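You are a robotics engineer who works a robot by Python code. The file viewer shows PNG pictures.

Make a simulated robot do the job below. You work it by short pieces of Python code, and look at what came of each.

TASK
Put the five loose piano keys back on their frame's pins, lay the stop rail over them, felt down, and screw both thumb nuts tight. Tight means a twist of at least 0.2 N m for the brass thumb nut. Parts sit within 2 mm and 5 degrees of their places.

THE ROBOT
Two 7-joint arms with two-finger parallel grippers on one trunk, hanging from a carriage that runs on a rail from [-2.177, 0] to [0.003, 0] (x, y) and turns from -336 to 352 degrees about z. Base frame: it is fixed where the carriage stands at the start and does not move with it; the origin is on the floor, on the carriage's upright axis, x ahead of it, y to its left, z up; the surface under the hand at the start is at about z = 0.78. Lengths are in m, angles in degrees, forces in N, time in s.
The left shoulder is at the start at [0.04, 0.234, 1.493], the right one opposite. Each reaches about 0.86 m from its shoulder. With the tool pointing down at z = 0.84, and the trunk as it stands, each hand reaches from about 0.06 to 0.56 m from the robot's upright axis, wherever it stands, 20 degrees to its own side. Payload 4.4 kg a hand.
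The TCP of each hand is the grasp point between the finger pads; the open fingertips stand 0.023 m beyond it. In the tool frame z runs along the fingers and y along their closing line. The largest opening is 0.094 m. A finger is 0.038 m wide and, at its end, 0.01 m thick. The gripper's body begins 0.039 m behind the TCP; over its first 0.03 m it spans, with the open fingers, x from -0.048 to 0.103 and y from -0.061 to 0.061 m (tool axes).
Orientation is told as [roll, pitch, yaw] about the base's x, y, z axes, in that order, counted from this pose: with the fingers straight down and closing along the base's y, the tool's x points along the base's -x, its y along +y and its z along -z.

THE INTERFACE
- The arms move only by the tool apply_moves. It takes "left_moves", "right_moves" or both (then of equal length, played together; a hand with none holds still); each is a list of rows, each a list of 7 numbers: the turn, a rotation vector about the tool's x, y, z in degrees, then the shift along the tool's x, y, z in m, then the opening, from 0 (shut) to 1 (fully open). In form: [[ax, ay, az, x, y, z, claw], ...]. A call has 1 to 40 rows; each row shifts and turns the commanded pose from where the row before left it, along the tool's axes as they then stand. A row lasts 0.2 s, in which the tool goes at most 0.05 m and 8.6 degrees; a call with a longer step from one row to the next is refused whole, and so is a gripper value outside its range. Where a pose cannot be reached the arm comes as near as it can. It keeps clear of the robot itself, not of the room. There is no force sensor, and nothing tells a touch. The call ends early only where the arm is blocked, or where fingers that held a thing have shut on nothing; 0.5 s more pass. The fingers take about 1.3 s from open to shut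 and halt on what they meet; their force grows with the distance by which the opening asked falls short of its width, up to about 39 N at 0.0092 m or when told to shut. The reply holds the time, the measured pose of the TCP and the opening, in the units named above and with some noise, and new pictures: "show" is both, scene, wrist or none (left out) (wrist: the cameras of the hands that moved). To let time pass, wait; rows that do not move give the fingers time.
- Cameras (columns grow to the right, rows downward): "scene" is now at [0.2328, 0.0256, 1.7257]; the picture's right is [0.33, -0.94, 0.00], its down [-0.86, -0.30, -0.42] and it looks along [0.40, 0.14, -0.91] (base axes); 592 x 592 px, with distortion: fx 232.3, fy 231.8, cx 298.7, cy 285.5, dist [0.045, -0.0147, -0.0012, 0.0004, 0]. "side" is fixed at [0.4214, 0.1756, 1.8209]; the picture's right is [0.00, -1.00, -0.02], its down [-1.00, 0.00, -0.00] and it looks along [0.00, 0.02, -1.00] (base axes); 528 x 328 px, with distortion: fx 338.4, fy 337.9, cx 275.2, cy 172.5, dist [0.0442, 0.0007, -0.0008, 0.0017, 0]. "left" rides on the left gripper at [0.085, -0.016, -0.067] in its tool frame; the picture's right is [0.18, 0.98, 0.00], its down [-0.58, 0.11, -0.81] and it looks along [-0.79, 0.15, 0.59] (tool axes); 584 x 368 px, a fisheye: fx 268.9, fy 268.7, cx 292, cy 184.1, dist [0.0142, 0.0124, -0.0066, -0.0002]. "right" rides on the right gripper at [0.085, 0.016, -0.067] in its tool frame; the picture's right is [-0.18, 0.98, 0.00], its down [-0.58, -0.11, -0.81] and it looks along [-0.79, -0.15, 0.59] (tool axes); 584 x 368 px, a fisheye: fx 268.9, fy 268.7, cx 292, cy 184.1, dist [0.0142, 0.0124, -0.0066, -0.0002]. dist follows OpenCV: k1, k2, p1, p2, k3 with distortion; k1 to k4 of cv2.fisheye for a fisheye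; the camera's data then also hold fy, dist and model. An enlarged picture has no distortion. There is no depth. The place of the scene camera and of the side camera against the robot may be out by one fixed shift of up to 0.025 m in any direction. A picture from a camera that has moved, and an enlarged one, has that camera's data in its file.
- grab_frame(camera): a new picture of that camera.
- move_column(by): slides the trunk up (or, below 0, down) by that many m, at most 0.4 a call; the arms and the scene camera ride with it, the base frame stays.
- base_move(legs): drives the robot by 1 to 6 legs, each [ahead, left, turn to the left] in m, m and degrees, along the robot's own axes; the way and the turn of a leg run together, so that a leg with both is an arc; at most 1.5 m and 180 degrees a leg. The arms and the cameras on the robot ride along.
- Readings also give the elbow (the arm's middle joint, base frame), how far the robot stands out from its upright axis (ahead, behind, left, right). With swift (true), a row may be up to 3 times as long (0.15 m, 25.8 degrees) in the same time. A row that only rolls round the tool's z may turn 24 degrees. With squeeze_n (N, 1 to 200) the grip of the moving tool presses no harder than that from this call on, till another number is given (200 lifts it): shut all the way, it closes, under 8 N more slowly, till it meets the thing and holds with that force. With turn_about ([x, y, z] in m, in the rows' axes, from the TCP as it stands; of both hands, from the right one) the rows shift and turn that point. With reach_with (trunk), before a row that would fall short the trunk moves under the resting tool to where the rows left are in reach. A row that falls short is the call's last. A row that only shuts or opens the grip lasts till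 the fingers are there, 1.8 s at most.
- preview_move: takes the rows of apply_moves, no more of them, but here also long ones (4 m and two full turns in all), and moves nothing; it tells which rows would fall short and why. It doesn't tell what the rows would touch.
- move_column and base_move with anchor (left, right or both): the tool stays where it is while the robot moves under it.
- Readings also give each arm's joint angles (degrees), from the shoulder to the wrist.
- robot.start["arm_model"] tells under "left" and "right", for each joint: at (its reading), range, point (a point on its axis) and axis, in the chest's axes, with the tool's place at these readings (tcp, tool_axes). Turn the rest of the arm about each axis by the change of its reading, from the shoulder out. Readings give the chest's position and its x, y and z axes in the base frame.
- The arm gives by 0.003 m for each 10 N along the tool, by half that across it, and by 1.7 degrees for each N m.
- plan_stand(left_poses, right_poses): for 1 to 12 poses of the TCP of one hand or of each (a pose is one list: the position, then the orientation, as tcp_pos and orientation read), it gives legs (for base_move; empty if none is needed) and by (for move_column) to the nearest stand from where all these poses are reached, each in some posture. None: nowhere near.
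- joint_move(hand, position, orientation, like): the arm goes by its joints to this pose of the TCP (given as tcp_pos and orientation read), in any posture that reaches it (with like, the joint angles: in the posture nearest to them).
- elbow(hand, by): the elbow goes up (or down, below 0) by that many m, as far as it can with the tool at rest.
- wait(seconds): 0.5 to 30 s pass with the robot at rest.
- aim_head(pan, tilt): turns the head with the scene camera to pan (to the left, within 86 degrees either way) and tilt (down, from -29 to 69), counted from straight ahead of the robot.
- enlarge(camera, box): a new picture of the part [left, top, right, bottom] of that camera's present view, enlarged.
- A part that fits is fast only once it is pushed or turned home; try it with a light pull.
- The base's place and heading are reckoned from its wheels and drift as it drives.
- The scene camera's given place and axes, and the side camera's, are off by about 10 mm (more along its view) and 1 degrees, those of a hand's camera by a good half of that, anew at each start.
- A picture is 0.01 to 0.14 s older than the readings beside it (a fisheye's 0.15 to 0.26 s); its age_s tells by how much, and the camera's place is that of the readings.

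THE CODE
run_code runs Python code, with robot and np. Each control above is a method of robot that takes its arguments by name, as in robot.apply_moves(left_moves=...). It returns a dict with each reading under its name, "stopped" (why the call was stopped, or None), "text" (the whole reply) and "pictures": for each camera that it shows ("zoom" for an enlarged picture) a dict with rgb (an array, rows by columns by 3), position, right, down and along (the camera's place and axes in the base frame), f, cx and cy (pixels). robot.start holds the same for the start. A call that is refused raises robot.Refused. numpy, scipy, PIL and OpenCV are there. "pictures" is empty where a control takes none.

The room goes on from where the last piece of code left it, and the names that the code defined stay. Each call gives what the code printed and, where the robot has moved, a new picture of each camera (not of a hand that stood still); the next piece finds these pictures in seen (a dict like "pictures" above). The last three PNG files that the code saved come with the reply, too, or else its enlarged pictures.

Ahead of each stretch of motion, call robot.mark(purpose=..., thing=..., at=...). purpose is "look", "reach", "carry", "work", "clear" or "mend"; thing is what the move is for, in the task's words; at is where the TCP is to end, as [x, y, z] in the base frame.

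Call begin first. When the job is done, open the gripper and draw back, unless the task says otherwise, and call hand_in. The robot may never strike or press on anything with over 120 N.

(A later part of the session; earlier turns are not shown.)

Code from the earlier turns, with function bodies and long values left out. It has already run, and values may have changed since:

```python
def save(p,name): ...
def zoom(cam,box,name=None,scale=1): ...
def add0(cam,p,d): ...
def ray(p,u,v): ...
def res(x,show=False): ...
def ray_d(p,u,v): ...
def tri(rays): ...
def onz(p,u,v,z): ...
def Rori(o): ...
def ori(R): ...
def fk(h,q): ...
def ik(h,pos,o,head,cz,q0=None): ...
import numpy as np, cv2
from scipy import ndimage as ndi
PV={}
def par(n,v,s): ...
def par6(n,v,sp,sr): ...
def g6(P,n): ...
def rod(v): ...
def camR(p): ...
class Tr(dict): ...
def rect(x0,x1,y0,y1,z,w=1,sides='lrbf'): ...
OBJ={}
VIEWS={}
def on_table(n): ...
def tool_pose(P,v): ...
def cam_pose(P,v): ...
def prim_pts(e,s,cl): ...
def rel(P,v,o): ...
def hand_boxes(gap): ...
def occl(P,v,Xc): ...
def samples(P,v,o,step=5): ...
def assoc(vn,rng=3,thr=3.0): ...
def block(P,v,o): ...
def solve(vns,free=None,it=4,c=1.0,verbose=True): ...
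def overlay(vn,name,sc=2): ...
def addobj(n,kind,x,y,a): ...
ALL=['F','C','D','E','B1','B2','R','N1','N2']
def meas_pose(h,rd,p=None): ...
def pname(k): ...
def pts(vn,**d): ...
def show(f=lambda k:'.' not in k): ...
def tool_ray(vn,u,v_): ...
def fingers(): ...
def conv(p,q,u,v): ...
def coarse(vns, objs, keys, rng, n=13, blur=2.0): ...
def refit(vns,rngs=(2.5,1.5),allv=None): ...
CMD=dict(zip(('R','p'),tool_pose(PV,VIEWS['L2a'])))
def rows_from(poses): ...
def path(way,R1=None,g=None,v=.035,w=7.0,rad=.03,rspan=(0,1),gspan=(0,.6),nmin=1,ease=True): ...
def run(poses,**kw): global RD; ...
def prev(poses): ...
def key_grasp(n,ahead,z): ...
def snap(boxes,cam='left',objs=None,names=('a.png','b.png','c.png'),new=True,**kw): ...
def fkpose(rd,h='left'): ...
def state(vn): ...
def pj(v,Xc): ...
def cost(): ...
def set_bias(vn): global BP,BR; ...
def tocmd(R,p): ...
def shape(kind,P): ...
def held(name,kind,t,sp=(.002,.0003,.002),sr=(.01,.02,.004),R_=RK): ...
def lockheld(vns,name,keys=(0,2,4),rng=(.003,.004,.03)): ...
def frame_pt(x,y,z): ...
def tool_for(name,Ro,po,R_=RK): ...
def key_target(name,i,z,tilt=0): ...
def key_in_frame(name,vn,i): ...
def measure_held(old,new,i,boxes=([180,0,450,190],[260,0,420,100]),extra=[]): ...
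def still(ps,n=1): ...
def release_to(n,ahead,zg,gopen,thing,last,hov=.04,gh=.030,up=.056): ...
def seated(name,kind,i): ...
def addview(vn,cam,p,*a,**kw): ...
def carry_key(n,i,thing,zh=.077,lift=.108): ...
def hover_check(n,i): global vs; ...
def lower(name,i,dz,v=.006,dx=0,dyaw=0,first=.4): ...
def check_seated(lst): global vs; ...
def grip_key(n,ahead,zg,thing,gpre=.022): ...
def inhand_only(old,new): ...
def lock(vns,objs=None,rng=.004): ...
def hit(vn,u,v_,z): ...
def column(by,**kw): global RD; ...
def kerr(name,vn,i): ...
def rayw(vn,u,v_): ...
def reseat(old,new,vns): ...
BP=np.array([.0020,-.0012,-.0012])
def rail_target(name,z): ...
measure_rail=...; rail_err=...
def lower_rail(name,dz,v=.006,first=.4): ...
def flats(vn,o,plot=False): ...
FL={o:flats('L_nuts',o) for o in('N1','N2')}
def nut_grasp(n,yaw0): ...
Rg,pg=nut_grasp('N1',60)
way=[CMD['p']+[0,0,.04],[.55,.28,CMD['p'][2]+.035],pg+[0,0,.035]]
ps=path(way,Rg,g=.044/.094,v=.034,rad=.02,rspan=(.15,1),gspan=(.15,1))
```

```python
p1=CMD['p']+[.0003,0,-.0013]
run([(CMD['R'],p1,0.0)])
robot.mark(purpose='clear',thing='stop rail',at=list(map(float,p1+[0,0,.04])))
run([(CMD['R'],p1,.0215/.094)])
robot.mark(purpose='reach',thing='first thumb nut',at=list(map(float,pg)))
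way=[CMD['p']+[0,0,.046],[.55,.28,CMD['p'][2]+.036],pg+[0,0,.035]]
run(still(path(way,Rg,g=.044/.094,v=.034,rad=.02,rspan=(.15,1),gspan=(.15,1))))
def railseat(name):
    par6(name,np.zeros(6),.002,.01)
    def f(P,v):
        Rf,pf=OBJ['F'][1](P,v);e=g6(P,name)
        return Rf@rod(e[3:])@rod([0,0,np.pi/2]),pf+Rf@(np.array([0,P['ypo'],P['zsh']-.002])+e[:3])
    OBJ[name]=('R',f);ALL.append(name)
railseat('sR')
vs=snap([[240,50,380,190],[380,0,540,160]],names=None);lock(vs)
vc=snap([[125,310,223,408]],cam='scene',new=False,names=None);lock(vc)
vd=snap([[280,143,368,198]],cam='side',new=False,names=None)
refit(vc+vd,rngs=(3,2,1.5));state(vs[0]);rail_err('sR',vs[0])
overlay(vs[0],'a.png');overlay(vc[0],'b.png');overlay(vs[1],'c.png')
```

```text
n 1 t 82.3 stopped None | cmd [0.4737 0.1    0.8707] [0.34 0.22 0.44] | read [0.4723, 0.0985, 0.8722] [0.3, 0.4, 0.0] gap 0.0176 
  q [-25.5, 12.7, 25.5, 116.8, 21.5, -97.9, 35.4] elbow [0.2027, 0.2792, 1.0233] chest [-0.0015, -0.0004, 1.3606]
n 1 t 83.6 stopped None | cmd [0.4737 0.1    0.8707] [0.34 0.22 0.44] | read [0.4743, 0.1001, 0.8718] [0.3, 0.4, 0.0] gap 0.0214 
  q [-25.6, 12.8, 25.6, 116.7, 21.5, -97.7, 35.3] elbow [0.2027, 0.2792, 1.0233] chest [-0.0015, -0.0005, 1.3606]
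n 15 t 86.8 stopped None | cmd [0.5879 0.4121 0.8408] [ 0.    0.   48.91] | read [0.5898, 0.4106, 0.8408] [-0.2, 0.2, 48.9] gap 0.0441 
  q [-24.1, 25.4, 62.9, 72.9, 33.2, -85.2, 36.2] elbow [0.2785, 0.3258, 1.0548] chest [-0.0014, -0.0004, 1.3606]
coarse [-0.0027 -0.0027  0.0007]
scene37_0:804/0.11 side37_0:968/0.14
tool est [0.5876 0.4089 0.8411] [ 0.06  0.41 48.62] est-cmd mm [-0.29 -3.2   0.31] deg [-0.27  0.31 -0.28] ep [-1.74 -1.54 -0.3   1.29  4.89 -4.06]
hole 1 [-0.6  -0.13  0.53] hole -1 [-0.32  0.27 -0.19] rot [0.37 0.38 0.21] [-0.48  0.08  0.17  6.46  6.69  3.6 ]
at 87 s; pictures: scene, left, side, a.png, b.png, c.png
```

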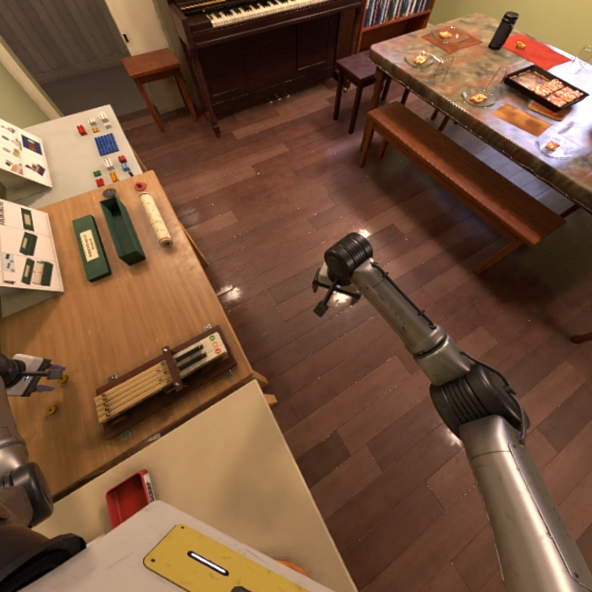

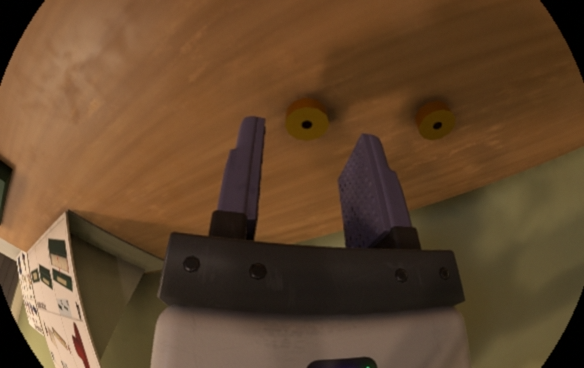

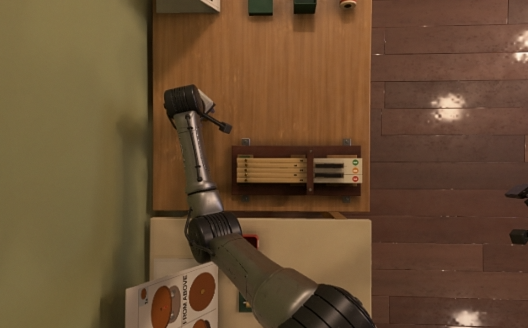

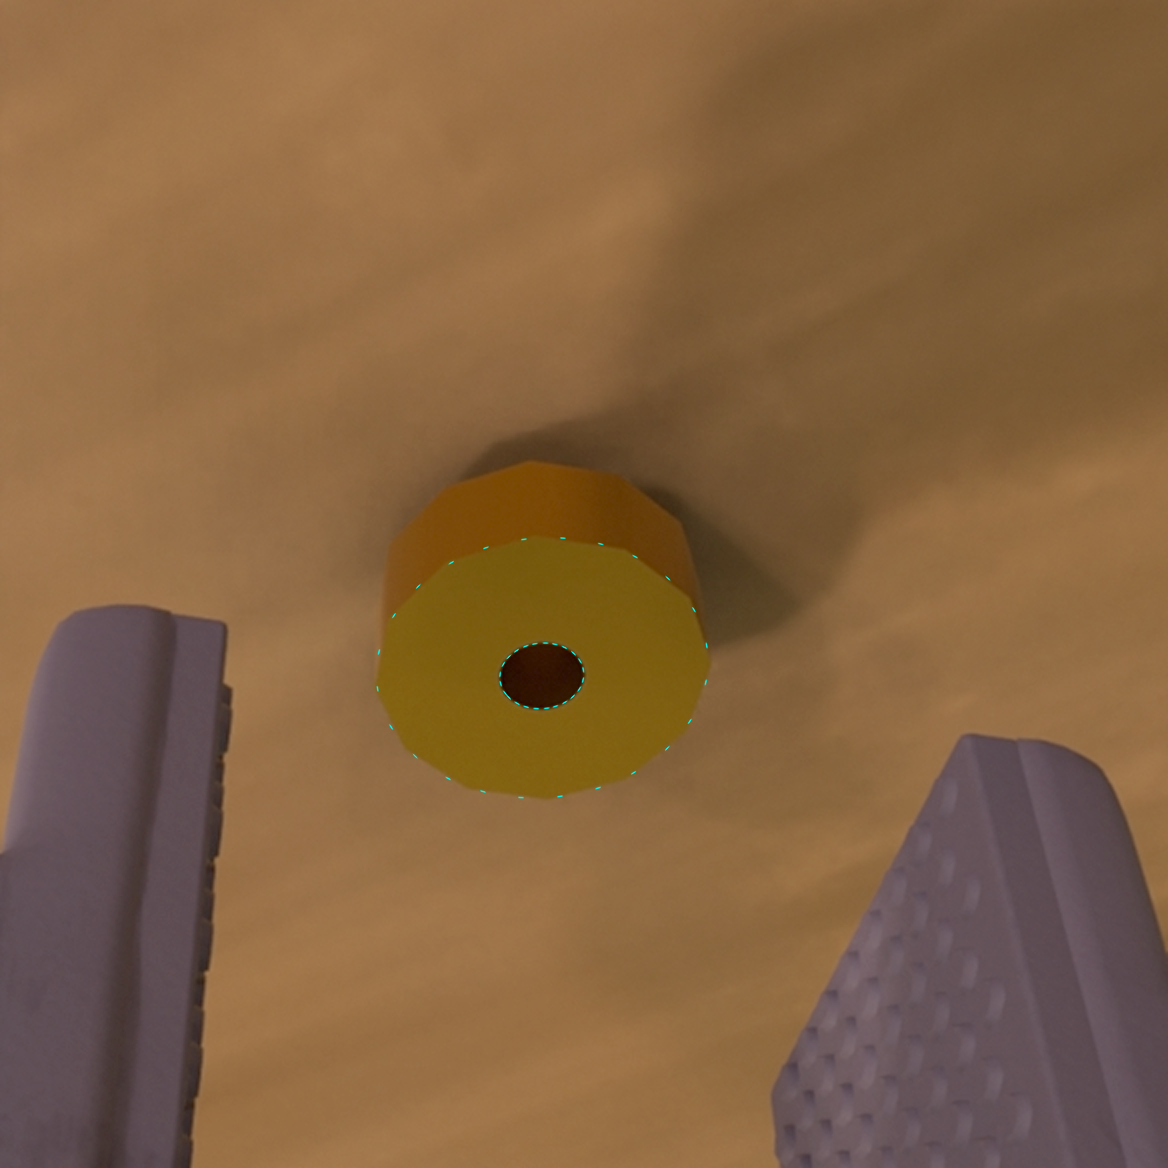

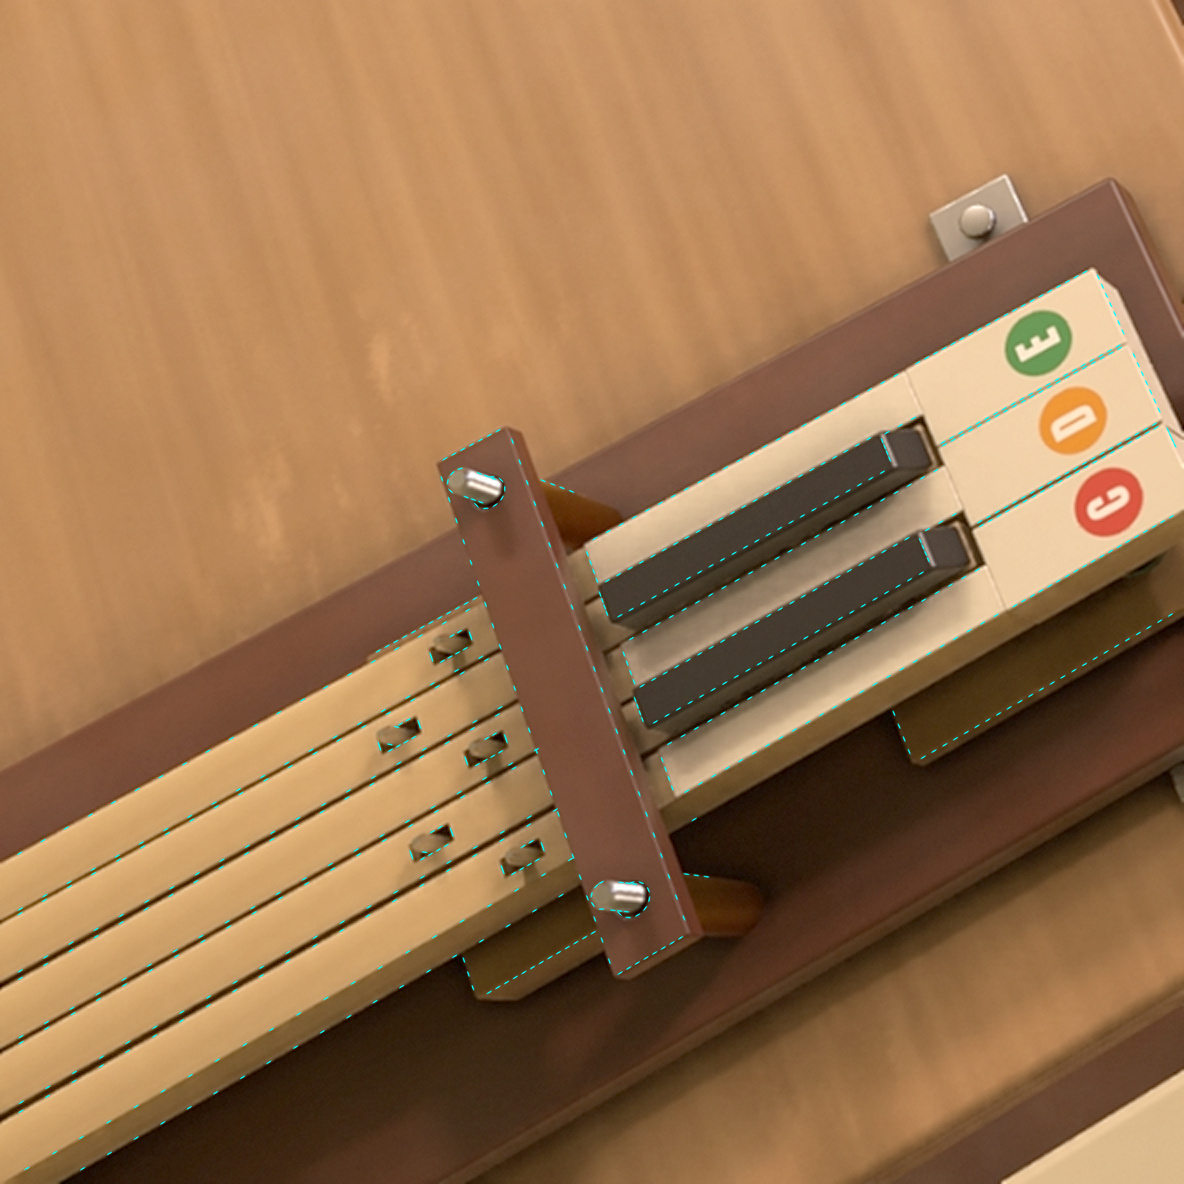

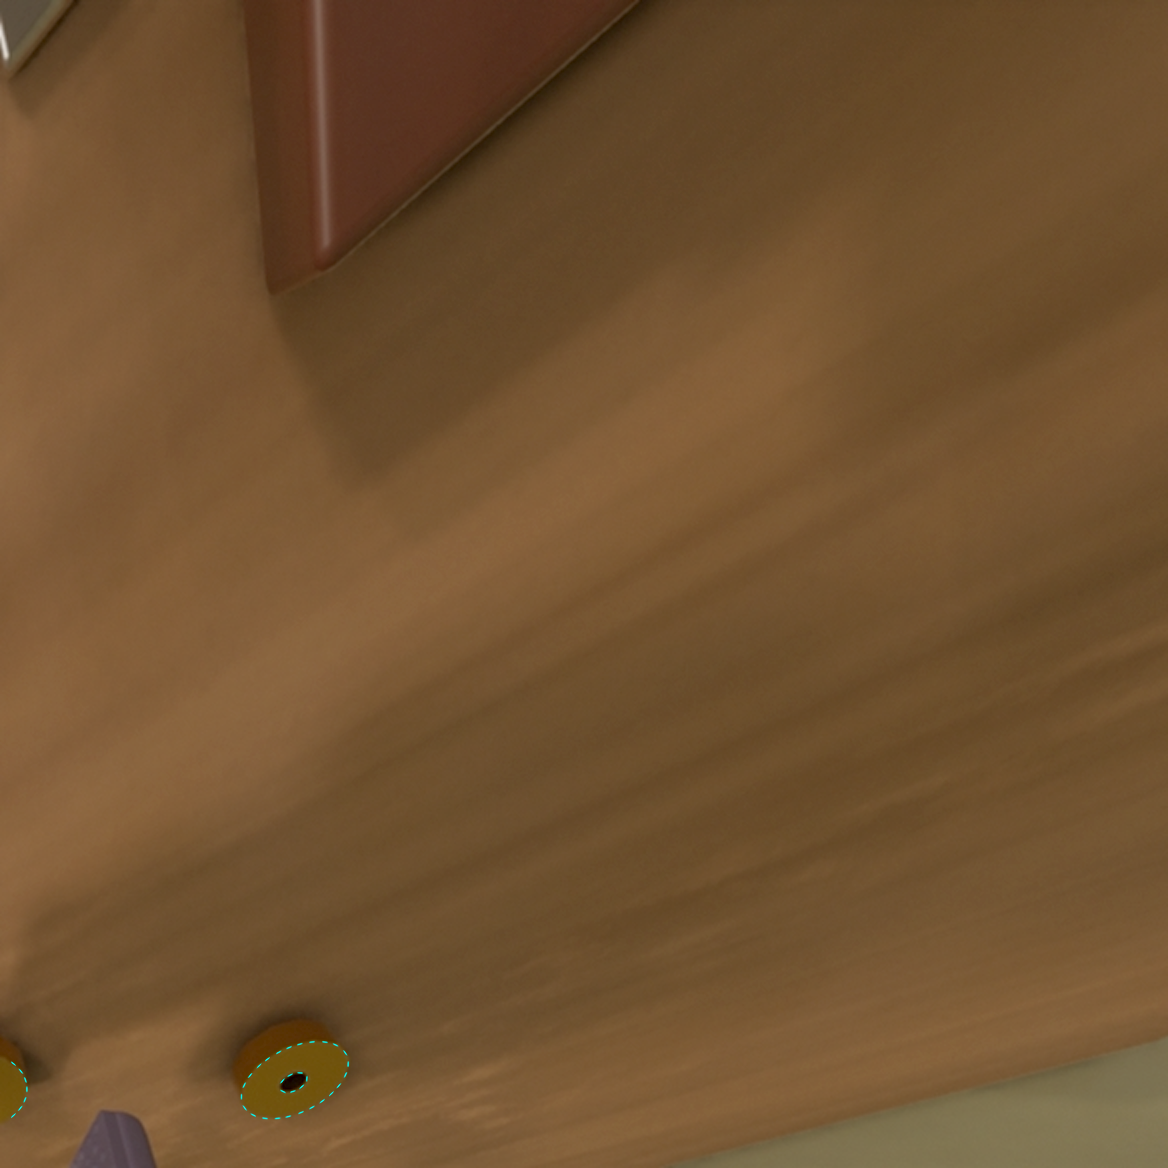

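```python
a=hit(vs[0],537,536,PV['zt']+PV['Nh']);o,d=rayw(vs[0],530,460);k=((a-o)[:2]@d[:2])/(d[:2]@d[:2]);print('rim bottom above table',(o+k*d)[2]-PV['zt'])
for vn in vs: VIEWS.pop(vn)
BP=np.array([.001,-.0014,-.0004]);BR=np.eye(3)
pg[2]=PV['zt']+.027
Rc_,pc_=tocmd(Rg,pg)
run(still(path([pc_],Rc_,g=.036/.094,v=.013)))
vs=snap([[250,100,370,220],[400,100,500,200]],names=None);lock(vs);R_,p_=state(vs[0])
print('nut in tool',R_.T@(np.array([PV['N1.x'],PV['N1.y'],PV['zt']])-p_)*1e3)
overlay(vs[0],'a.png');overlay(vs[1],'b.png')
```

```text
rim bottom above table 0.0035197963500728235
n 5 t 87.9 stopped None | cmd [0.5869 0.4135 0.8071] [ 0.    0.   48.91] | read [0.5869, 0.4128, 0.8084] [-0.1, 0.2, 48.9] gap 0.036 
  q [-22.2, 25.7, 61.5, 66.2, 32.4, -79.9, 34.0] elbow [0.2855, 0.318, 1.0535] chest [-0.0015, -0.0004, 1.3606]
coarse [-0.0007 -0.0007  0.0027]
tool est [0.587  0.4124 0.8112] [-0.03  0.48 48.99] est-cmd mm [ 0.1  -1.05  4.09] deg [-0.38  0.29  0.09] ep [-0.37 -0.63  2.74 -2.79  4.18  1.75]
nut in tool [-0.9661 -0.6937 31.4881]
at 88 s; pictures: scene, left, side, a.png, b.png
```

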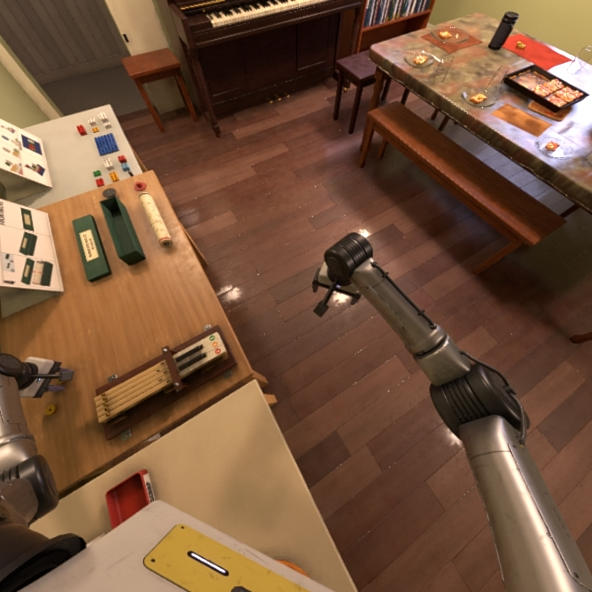

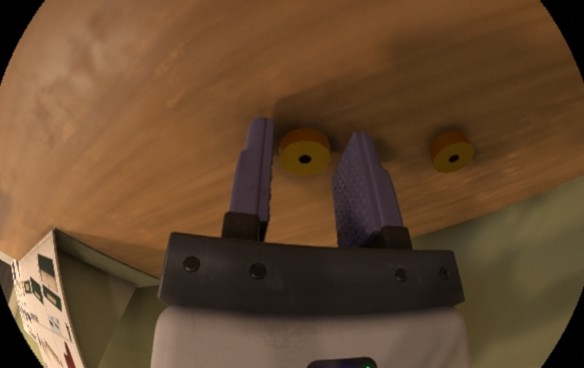

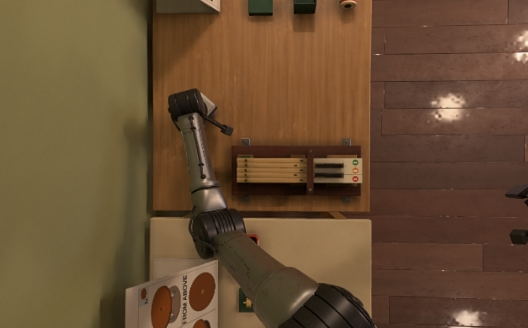

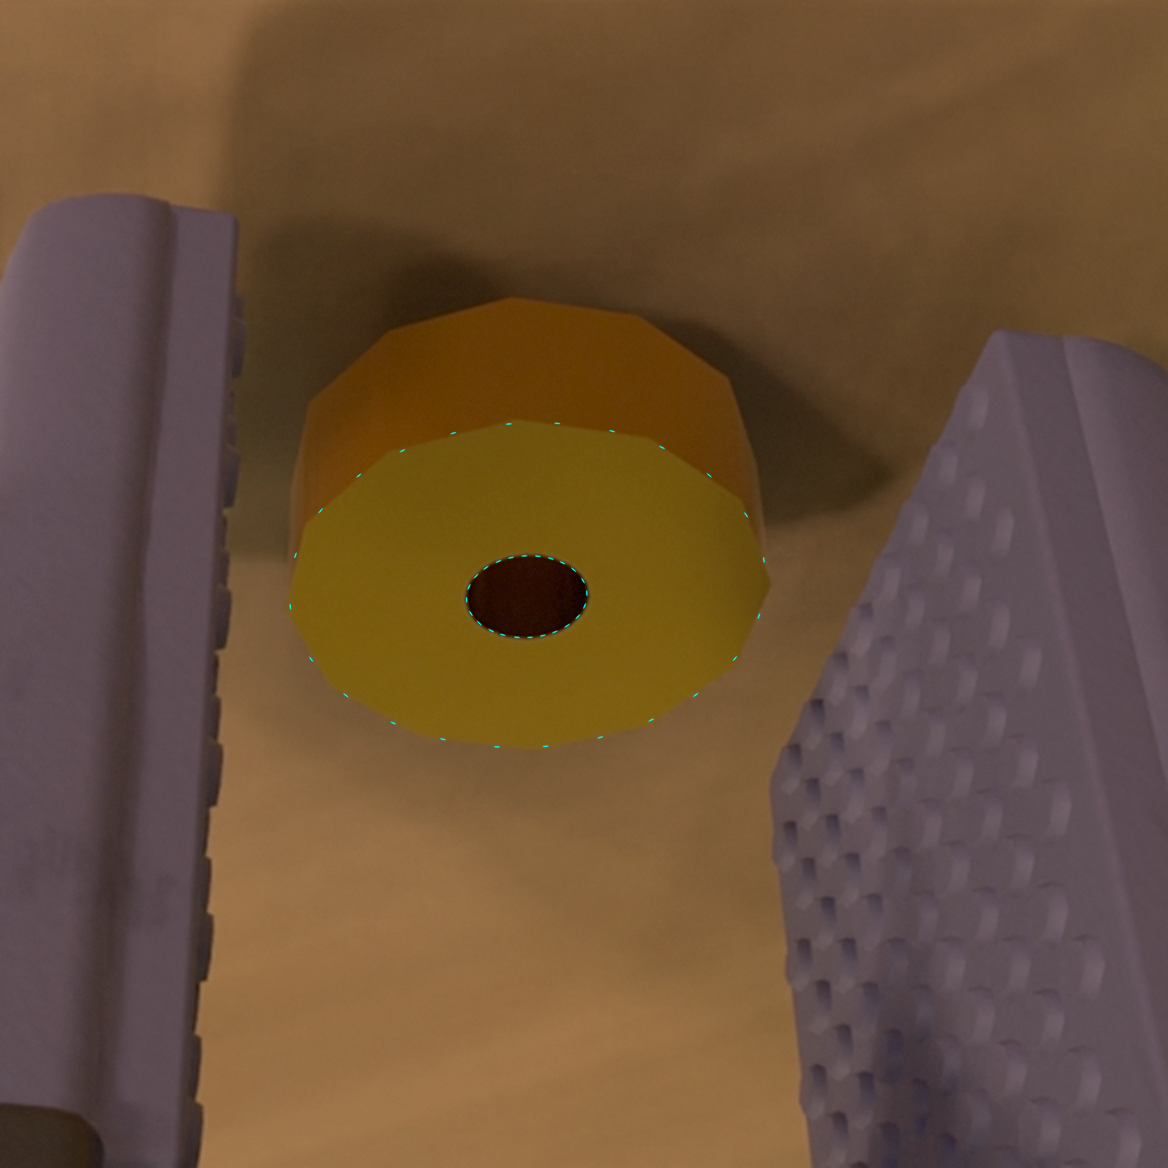

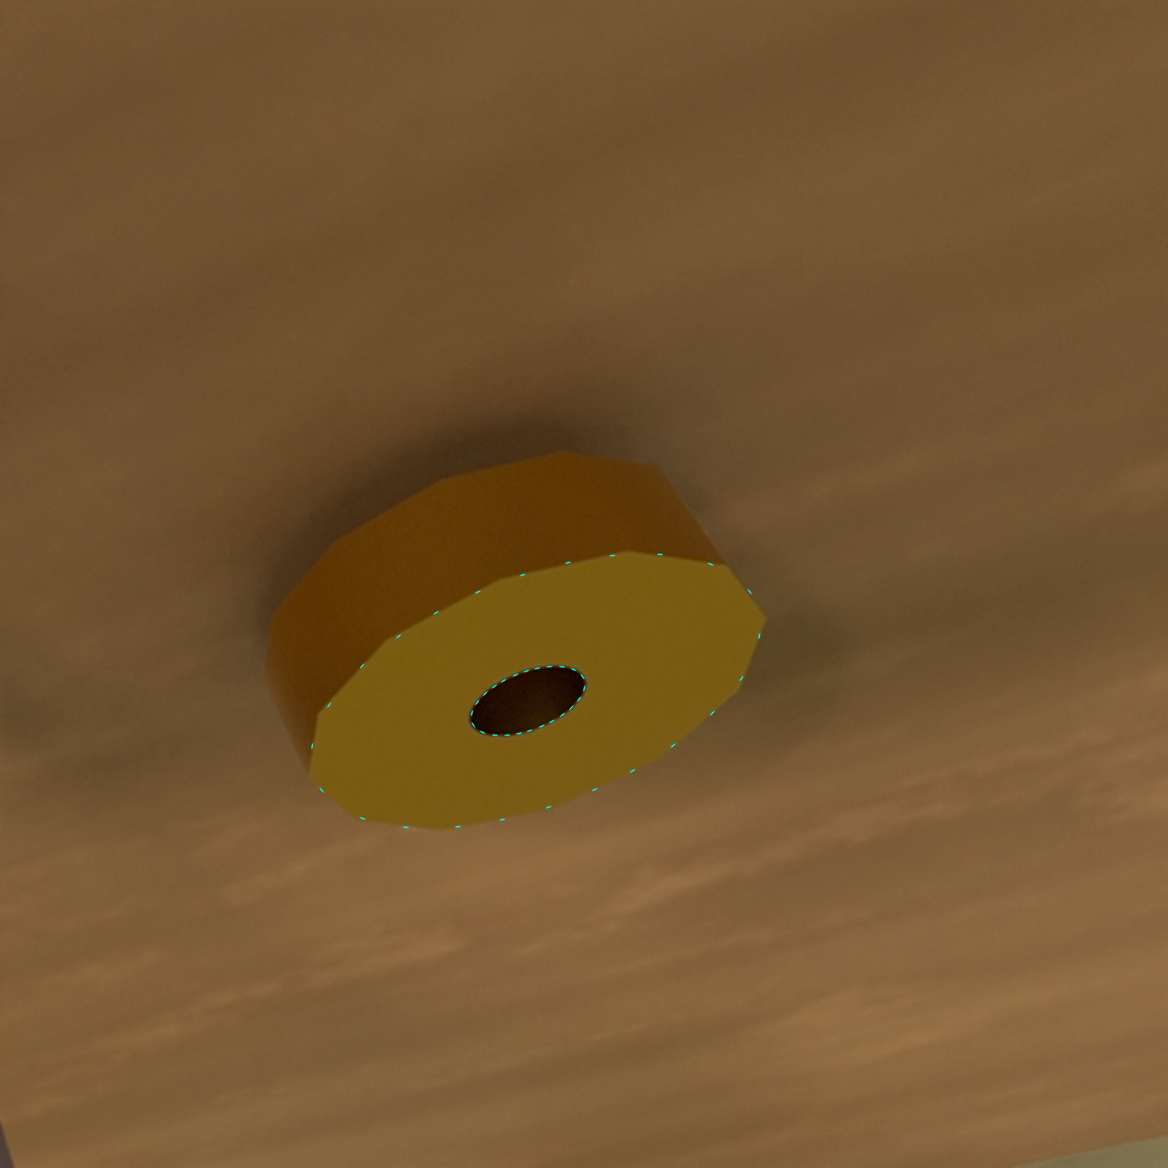

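```python
for vn in vs: VIEWS.pop(vn)
_shape2=shape
def shape(kind,P):
    if kind!='M': return _shape2(kind,P)
    h=P['Nh'];R=P['NV'];V=[(R*np.cos(a),R*np.sin(a),h) for a in np.radians(15+30*np.arange(13))]
    return [('C',(0,0,h),P['Nr'],1)]+[('L',V[i],V[i+1],1) for i in range(12)],[(-.0125,.0125,-.0034,.0034,.003,h),(-.0034,.0034,-.0125,.0125,.003,h),(-.0091,.0091,-.0091,.0091,.003,h)],dict(c=(0,0,h))
par('NV',.013,.00002);par('Nr',.0032,.00003)
for n in('N1','N2'):
    OBJ[n]=('M',OBJ[n][1]);par(n+'.a',np.radians(FL[n]),.02)
nv=[vn for vn,v in VIEWS.items() if any(n in v.get('ed',{}) for n in('N1','N2'))]
for vn in nv: assoc(vn,1.5)
solve(list(VIEWS),it=3,verbose=False);show(lambda k:k[0]=='N' or k in('zt','zst','zsh'))
p1=CMD['p']+CMD['R']@np.array([-.0007,-.0005,.002])
run([(CMD['R'],p1,.031/.094),(CMD['R'],p1,0.0)],squeeze_n=20)
ALL.remove('N1');held('hN0','M',[0,0,.0265],sr=(.004,.004,.02))
vs=snap([[250,100,370,220],[400,100,500,200]],objs=ALL+['hN0'],names=None)
lockheld(vs,'hN0',keys=(0,1,2),rng=(.002,.001,.002));lock(vs,rng=.002);refit(vs);state(vs[0]);show(lambda k:k.startswith('hN0'))
overlay(vs[0],'a.png')
```

```text
zsh=67.81(0.07)  zst=89.38(0.09)  Nh=12.76(0.08)  Nr=3.17(0.02)  NR=12.70(0.00)  zt=779.79(0.41)  N1.x=587.82(0.29)  N1.y=411.96(0.35)  N1.a=331.68(13.06)  N2.x=514.78(0.30)  N2.y=451.34(0.36)  N2.a=336.68(12.54)  NV=13.03(0.01)
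n 2 t 88.8 stopped None | cmd [0.5877 0.4136 0.8051] [ 0.    0.   48.91] | read [0.5868, 0.4127, 0.8064] [-0.1, 0.2, 48.8] gap 0.0253 
  q [-22.0, 25.9, 61.4, 65.5, 32.4, -79.5, 33.8] elbow [0.2895, 0.3171, 1.0548] chest [-0.0015, -0.0004, 1.3606]
coarse held [ 0.0007  0.     -0.001 ]
coarse [ 0.0007 -0.001  -0.0013]
left39_0:98/0.08 left39_1:132/0.06
tool est [0.5881 0.4126 0.8057] [-0.2   0.28 48.81] est-cmd mm [ 0.37 -1.09  0.58] deg [-0.35  0.03 -0.1 ] ep [ 0.7  -0.87 -1.14 -1.13 -0.58  0.17]
hN0.0=0.77(0.35)  hN0.1=0.03(0.11)  hN0.2=25.59(0.42)  hN0.3=-2.35(2.22)  hN0.4=-2.05(2.62)  hN0.5=-1.40(7.42)
at 89 s; pictures: scene, left, side, a.png
```

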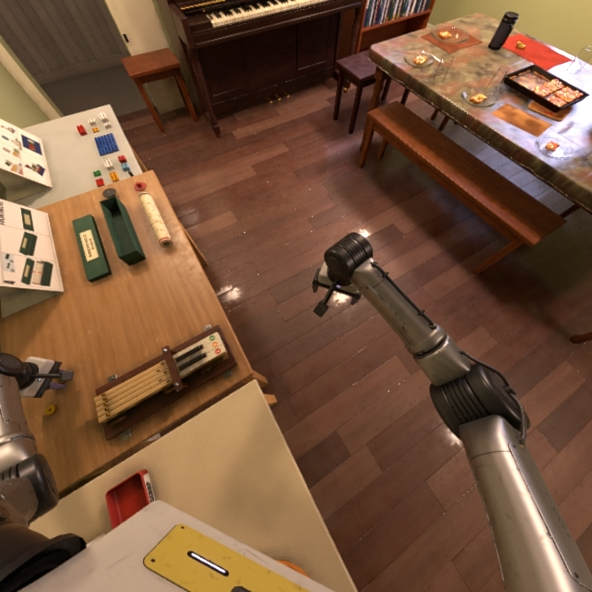

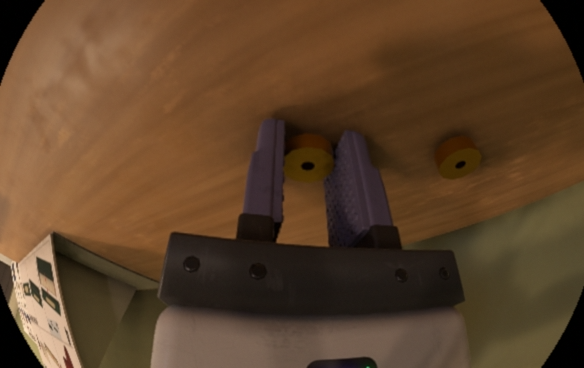

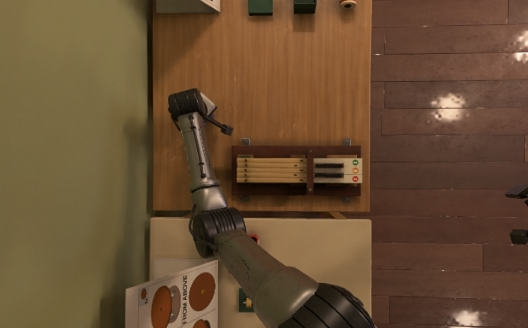

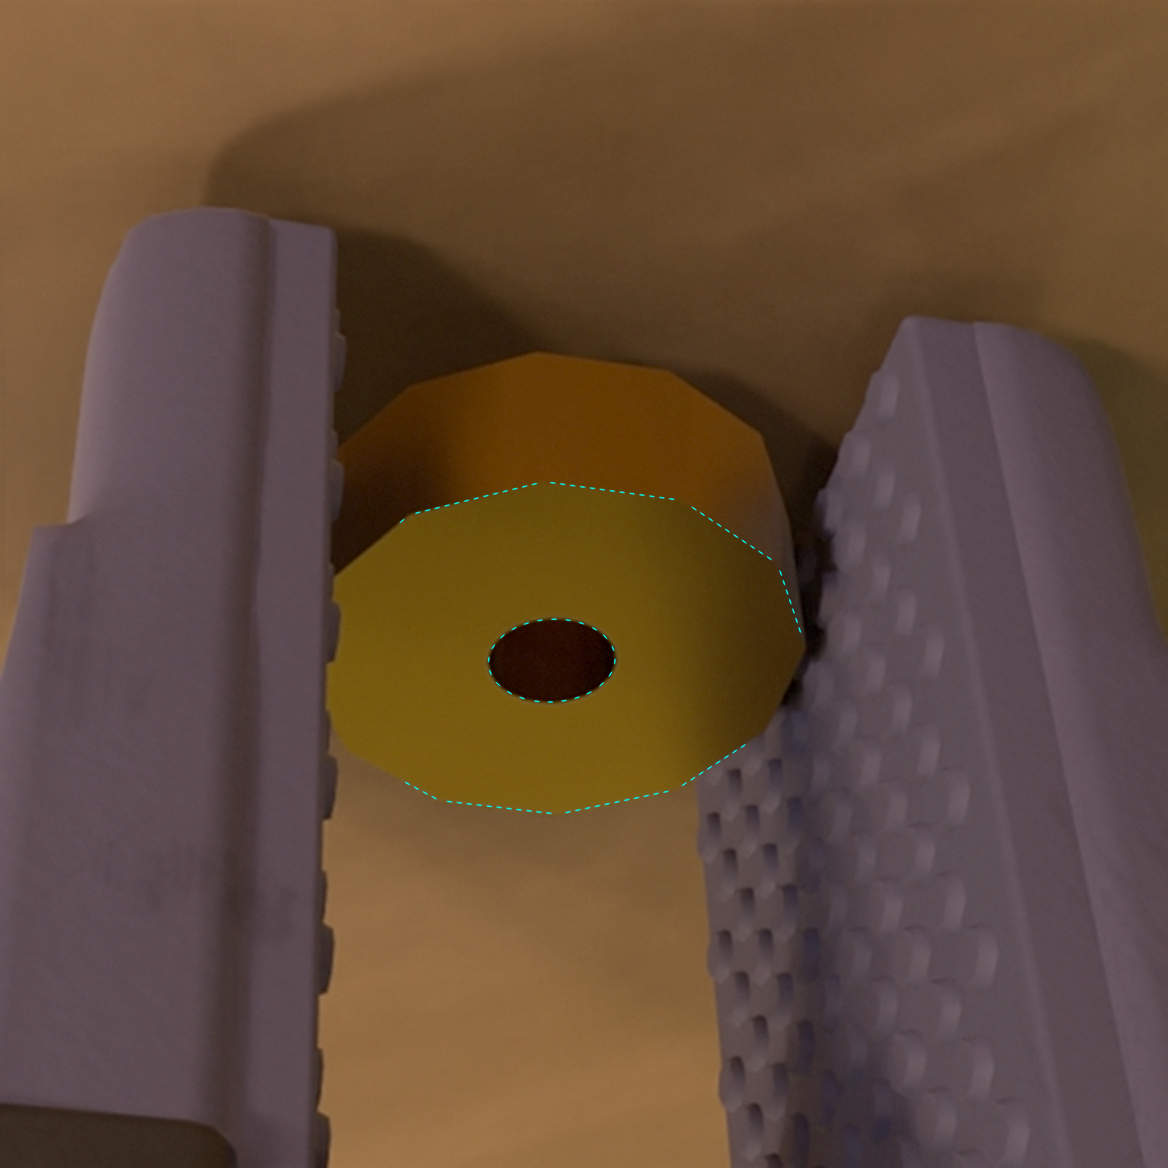

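```python
def nut_target(name,s,z,yaw):
    Rt=Rori([0,0,yaw]);return Rt,frame_pt(s*PV['xpo'],PV['ypo'],z)-Rt@g6(PV,name)[:3]
Rh,ph=nut_target('hN0',1,.098,125)
ps=path([CMD['p']+[0,0,.06],[.53,.22,ph[2]+.022],ph+[0,0,.018],ph],Rh,v=.034,rad=.03,rspan=(.1,.85))
t_=robot.preview_move(left_moves=rows_from(ps))['text'];print(t_)
print(robot.preview_move(left_moves=rows_from(ps)+[[0,0,110,0,0,0,0]]*3)['text'])
if 'every row' in t_:
    robot.mark(purpose='carry',thing='first thumb nut',at=list(map(float,nut_target('hN0',1,.089,125)[1])))
    run(still(ps,2));print([l for l in RD['text'].split('\n') if 'allow' in l])
    def nut_err(name,vn,s):
        v=VIEWS[vn];Ro,po=OBJ[name][1](PV,v);Rf,pf=OBJ['F'][1](PV,v);R=Rf.T@Ro;t=Rf.T@(po-pf)-[s*PV['xpo'],PV['ypo'],0]
        print('nut bottom from stud axis / above table mm',np.round(t*1e3,2),'axis',np.round(np.degrees(R[:2,2]),2),'in hand',np.round(g6(PV,name)*1e3,2));return t
    vs=snap([[250,90,370,210],[150,10,470,230],[350,20,520,200]],objs=ALL+['hN0'],names=None)
    lock(vs);refit(vs);set_bias(vs[0]);nut_err('hN0',vs[0],1)
    overlay(vs[0],'a.png');overlay(vs[1],'b.png')
```

```text
every row is in reach
every row is in reach
n 19 t 92.7 stopped None | cmd [0.4819 0.0998 0.9034] [  0.   0. 125.] | read [0.4799, 0.0977, 0.9044] [-0.2, 0.1, 124.8] gap 0.0252 
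  q [-3.0, -12.5, 52.8, 121.0, -5.3, -109.0, 120.9] elbow [0.1609, 0.0823, 0.9919] chest [0.0003, 0.0003, 1.3613]
["left joints allow a turn about the tool's z of: [360.0, 0.0]"]
coarse [0.0007 0.0013 0.    ]
left40_0:281/0.25 left40_1:452/0.13 left40_2:416/0.13
tool est [0.4817 0.0995 0.9058] [ -0.16  -0.03 124.91] est-cmd mm [-0.25 -0.31  2.4 ] deg [ 0.11 -0.12 -0.09] ep [0.86 0.93 0.51 1.92 0.59 1.18]
nut bottom from stud axis / above table mm [ -0.03  -0.16 100.67] axis [-0.05 -0.16] in hand [ 0.84 -0.11 25.37 -0.45 -1.2   4.33]
at 93 s; pictures: scene, left, side, a.png, b.png
```

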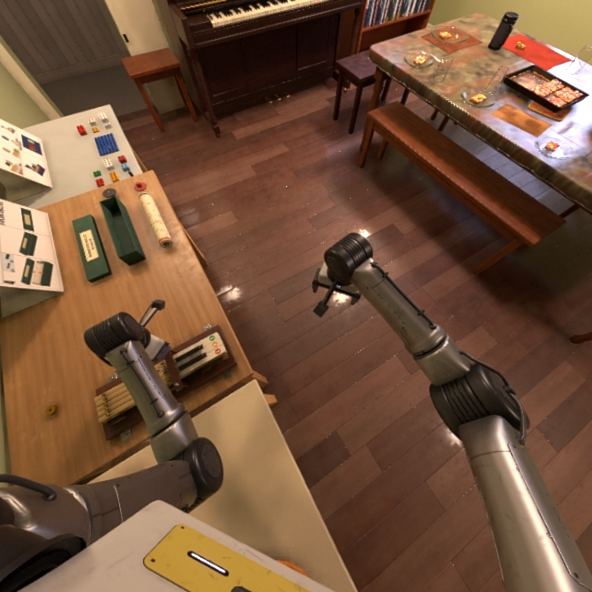

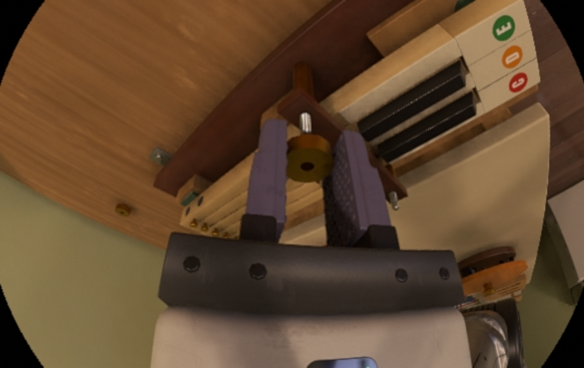

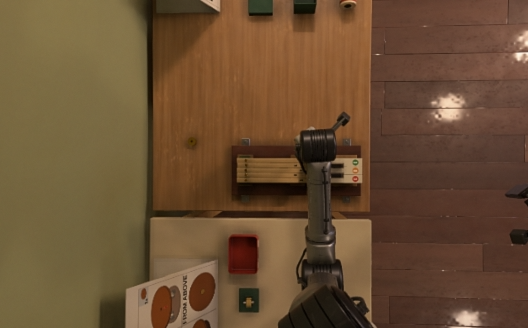

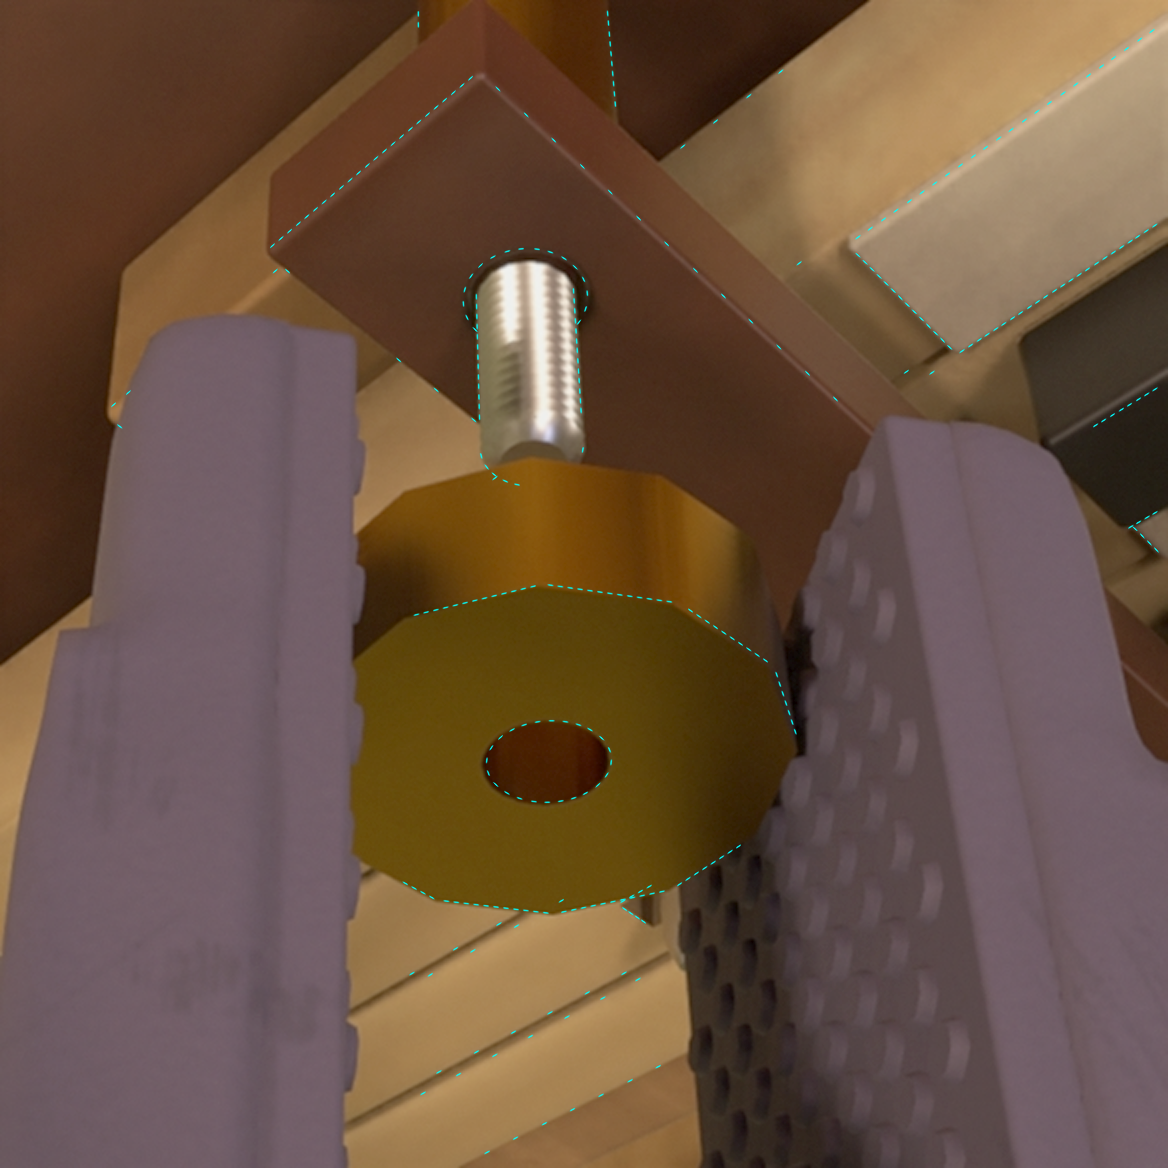

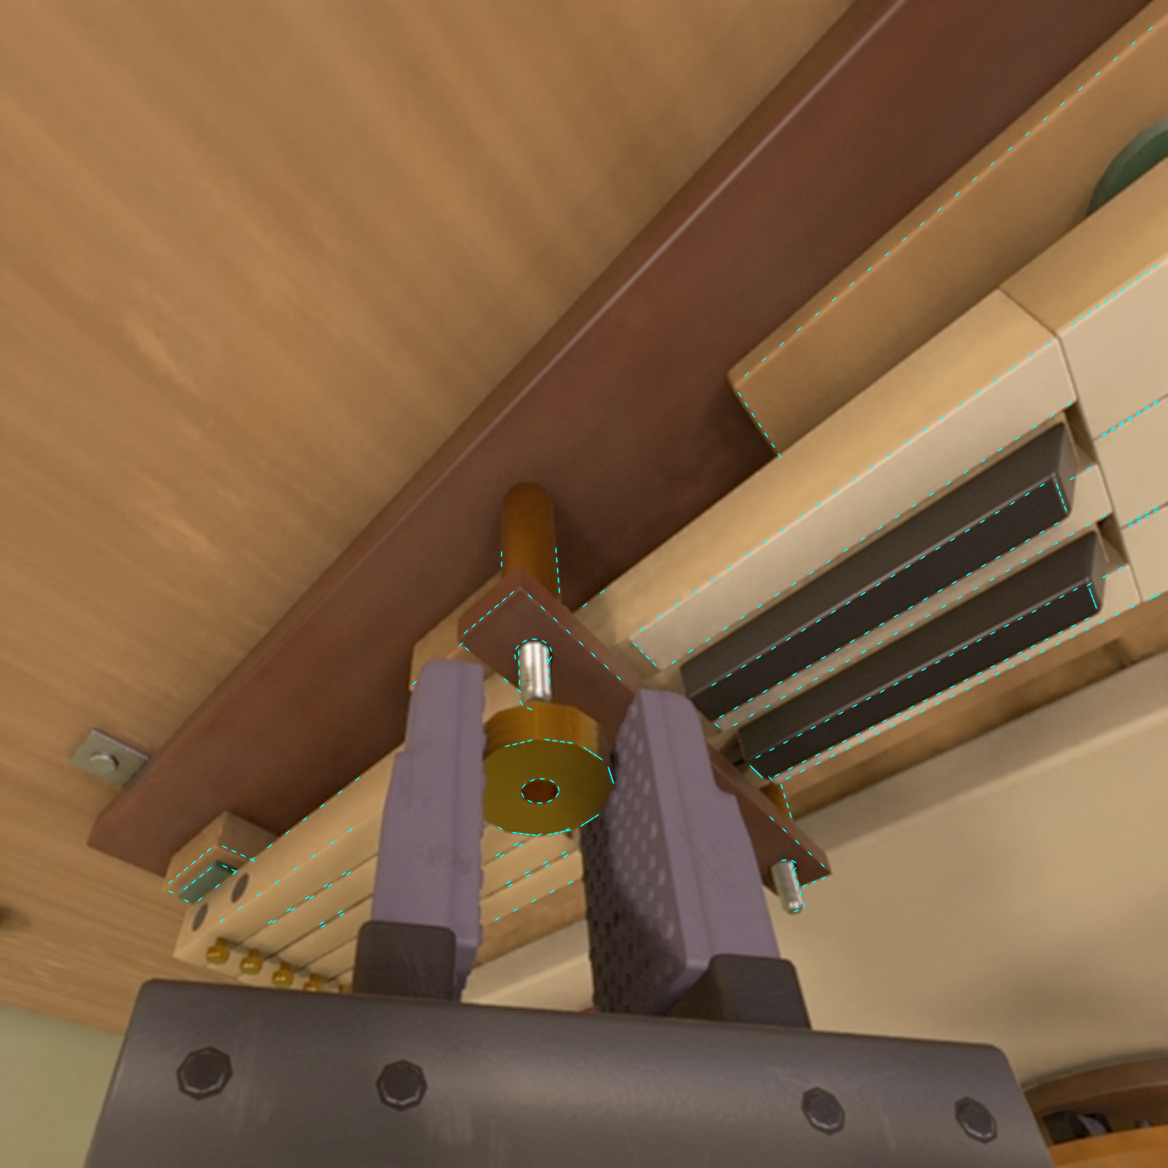

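```python
BP=np.array([-.0004,-.0005,.001]);BR=np.eye(3)
Rh,ph=tocmd(*nut_target('hN0',1,.088,125))
run(still(path([ph],Rh,v=.004),2))
def measure_nut(old,new,s,full=False):
    held(new,'M',g6(PV,old)[:3],sp=(.0007,.0003,.0007),sr=(.02,.02,.05))
    for j in range(3,6): PV[f'{new}.{j}']=PV[f'{old}.{j}']
    vs=snap([[250,90,370,210],[150,10,470,230]],objs=ALL+[new],names=None)
    lockheld(vs,new,keys=(0,2,5),rng=(.001,.001,.25));lock(vs)
    ep='ep'+VIEWS[vs[0]]['ep']+'.'
    for vn in vs: assoc(vn,1.5)
    solve(vs,free=lambda k:k.startswith((ep,new+'.')))
    state(vs[0]);t=nut_err(new,vs[0],s);overlay(vs[0],'a.png');return vs,t
vs,t=measure_nut('hN0','hN1',1)
```

```text
n 7 t 94.2 stopped None | cmd [0.4822 0.1002 0.8921] [  0.   0. 125.] | read [0.4812, 0.0997, 0.8935] [-0.1, 0.0, 124.8] gap 0.0252 
  q [-3.1, -12.7, 52.9, 119.0, -5.3, -106.9, 120.8] elbow [0.1622, 0.0802, 0.9919] chest [0.0004, 0.0005, 1.3613]
coarse held [-0.0003  0.0002  0.    ]
coarse [ 0.     -0.0007 -0.0007]
left41_0:237/0.19 left41_1:394/0.17
tool est [0.4826 0.0986 0.8937] [  0.04   0.03 124.81] est-cmd mm [ 0.47 -1.56  1.53] deg [-0.05  0.01 -0.19] ep [ 0.71 -1.06 -0.16 -0.61  1.41 -0.3 ]
nut bottom from stud axis / above table mm [ 0.89 -0.93 88.56] axis [0.24 0.21] in hand [ 0.73 -0.22 25.34 -4.81  0.04 -5.25]
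at 94 s; pictures: scene, left, side, a.png
```

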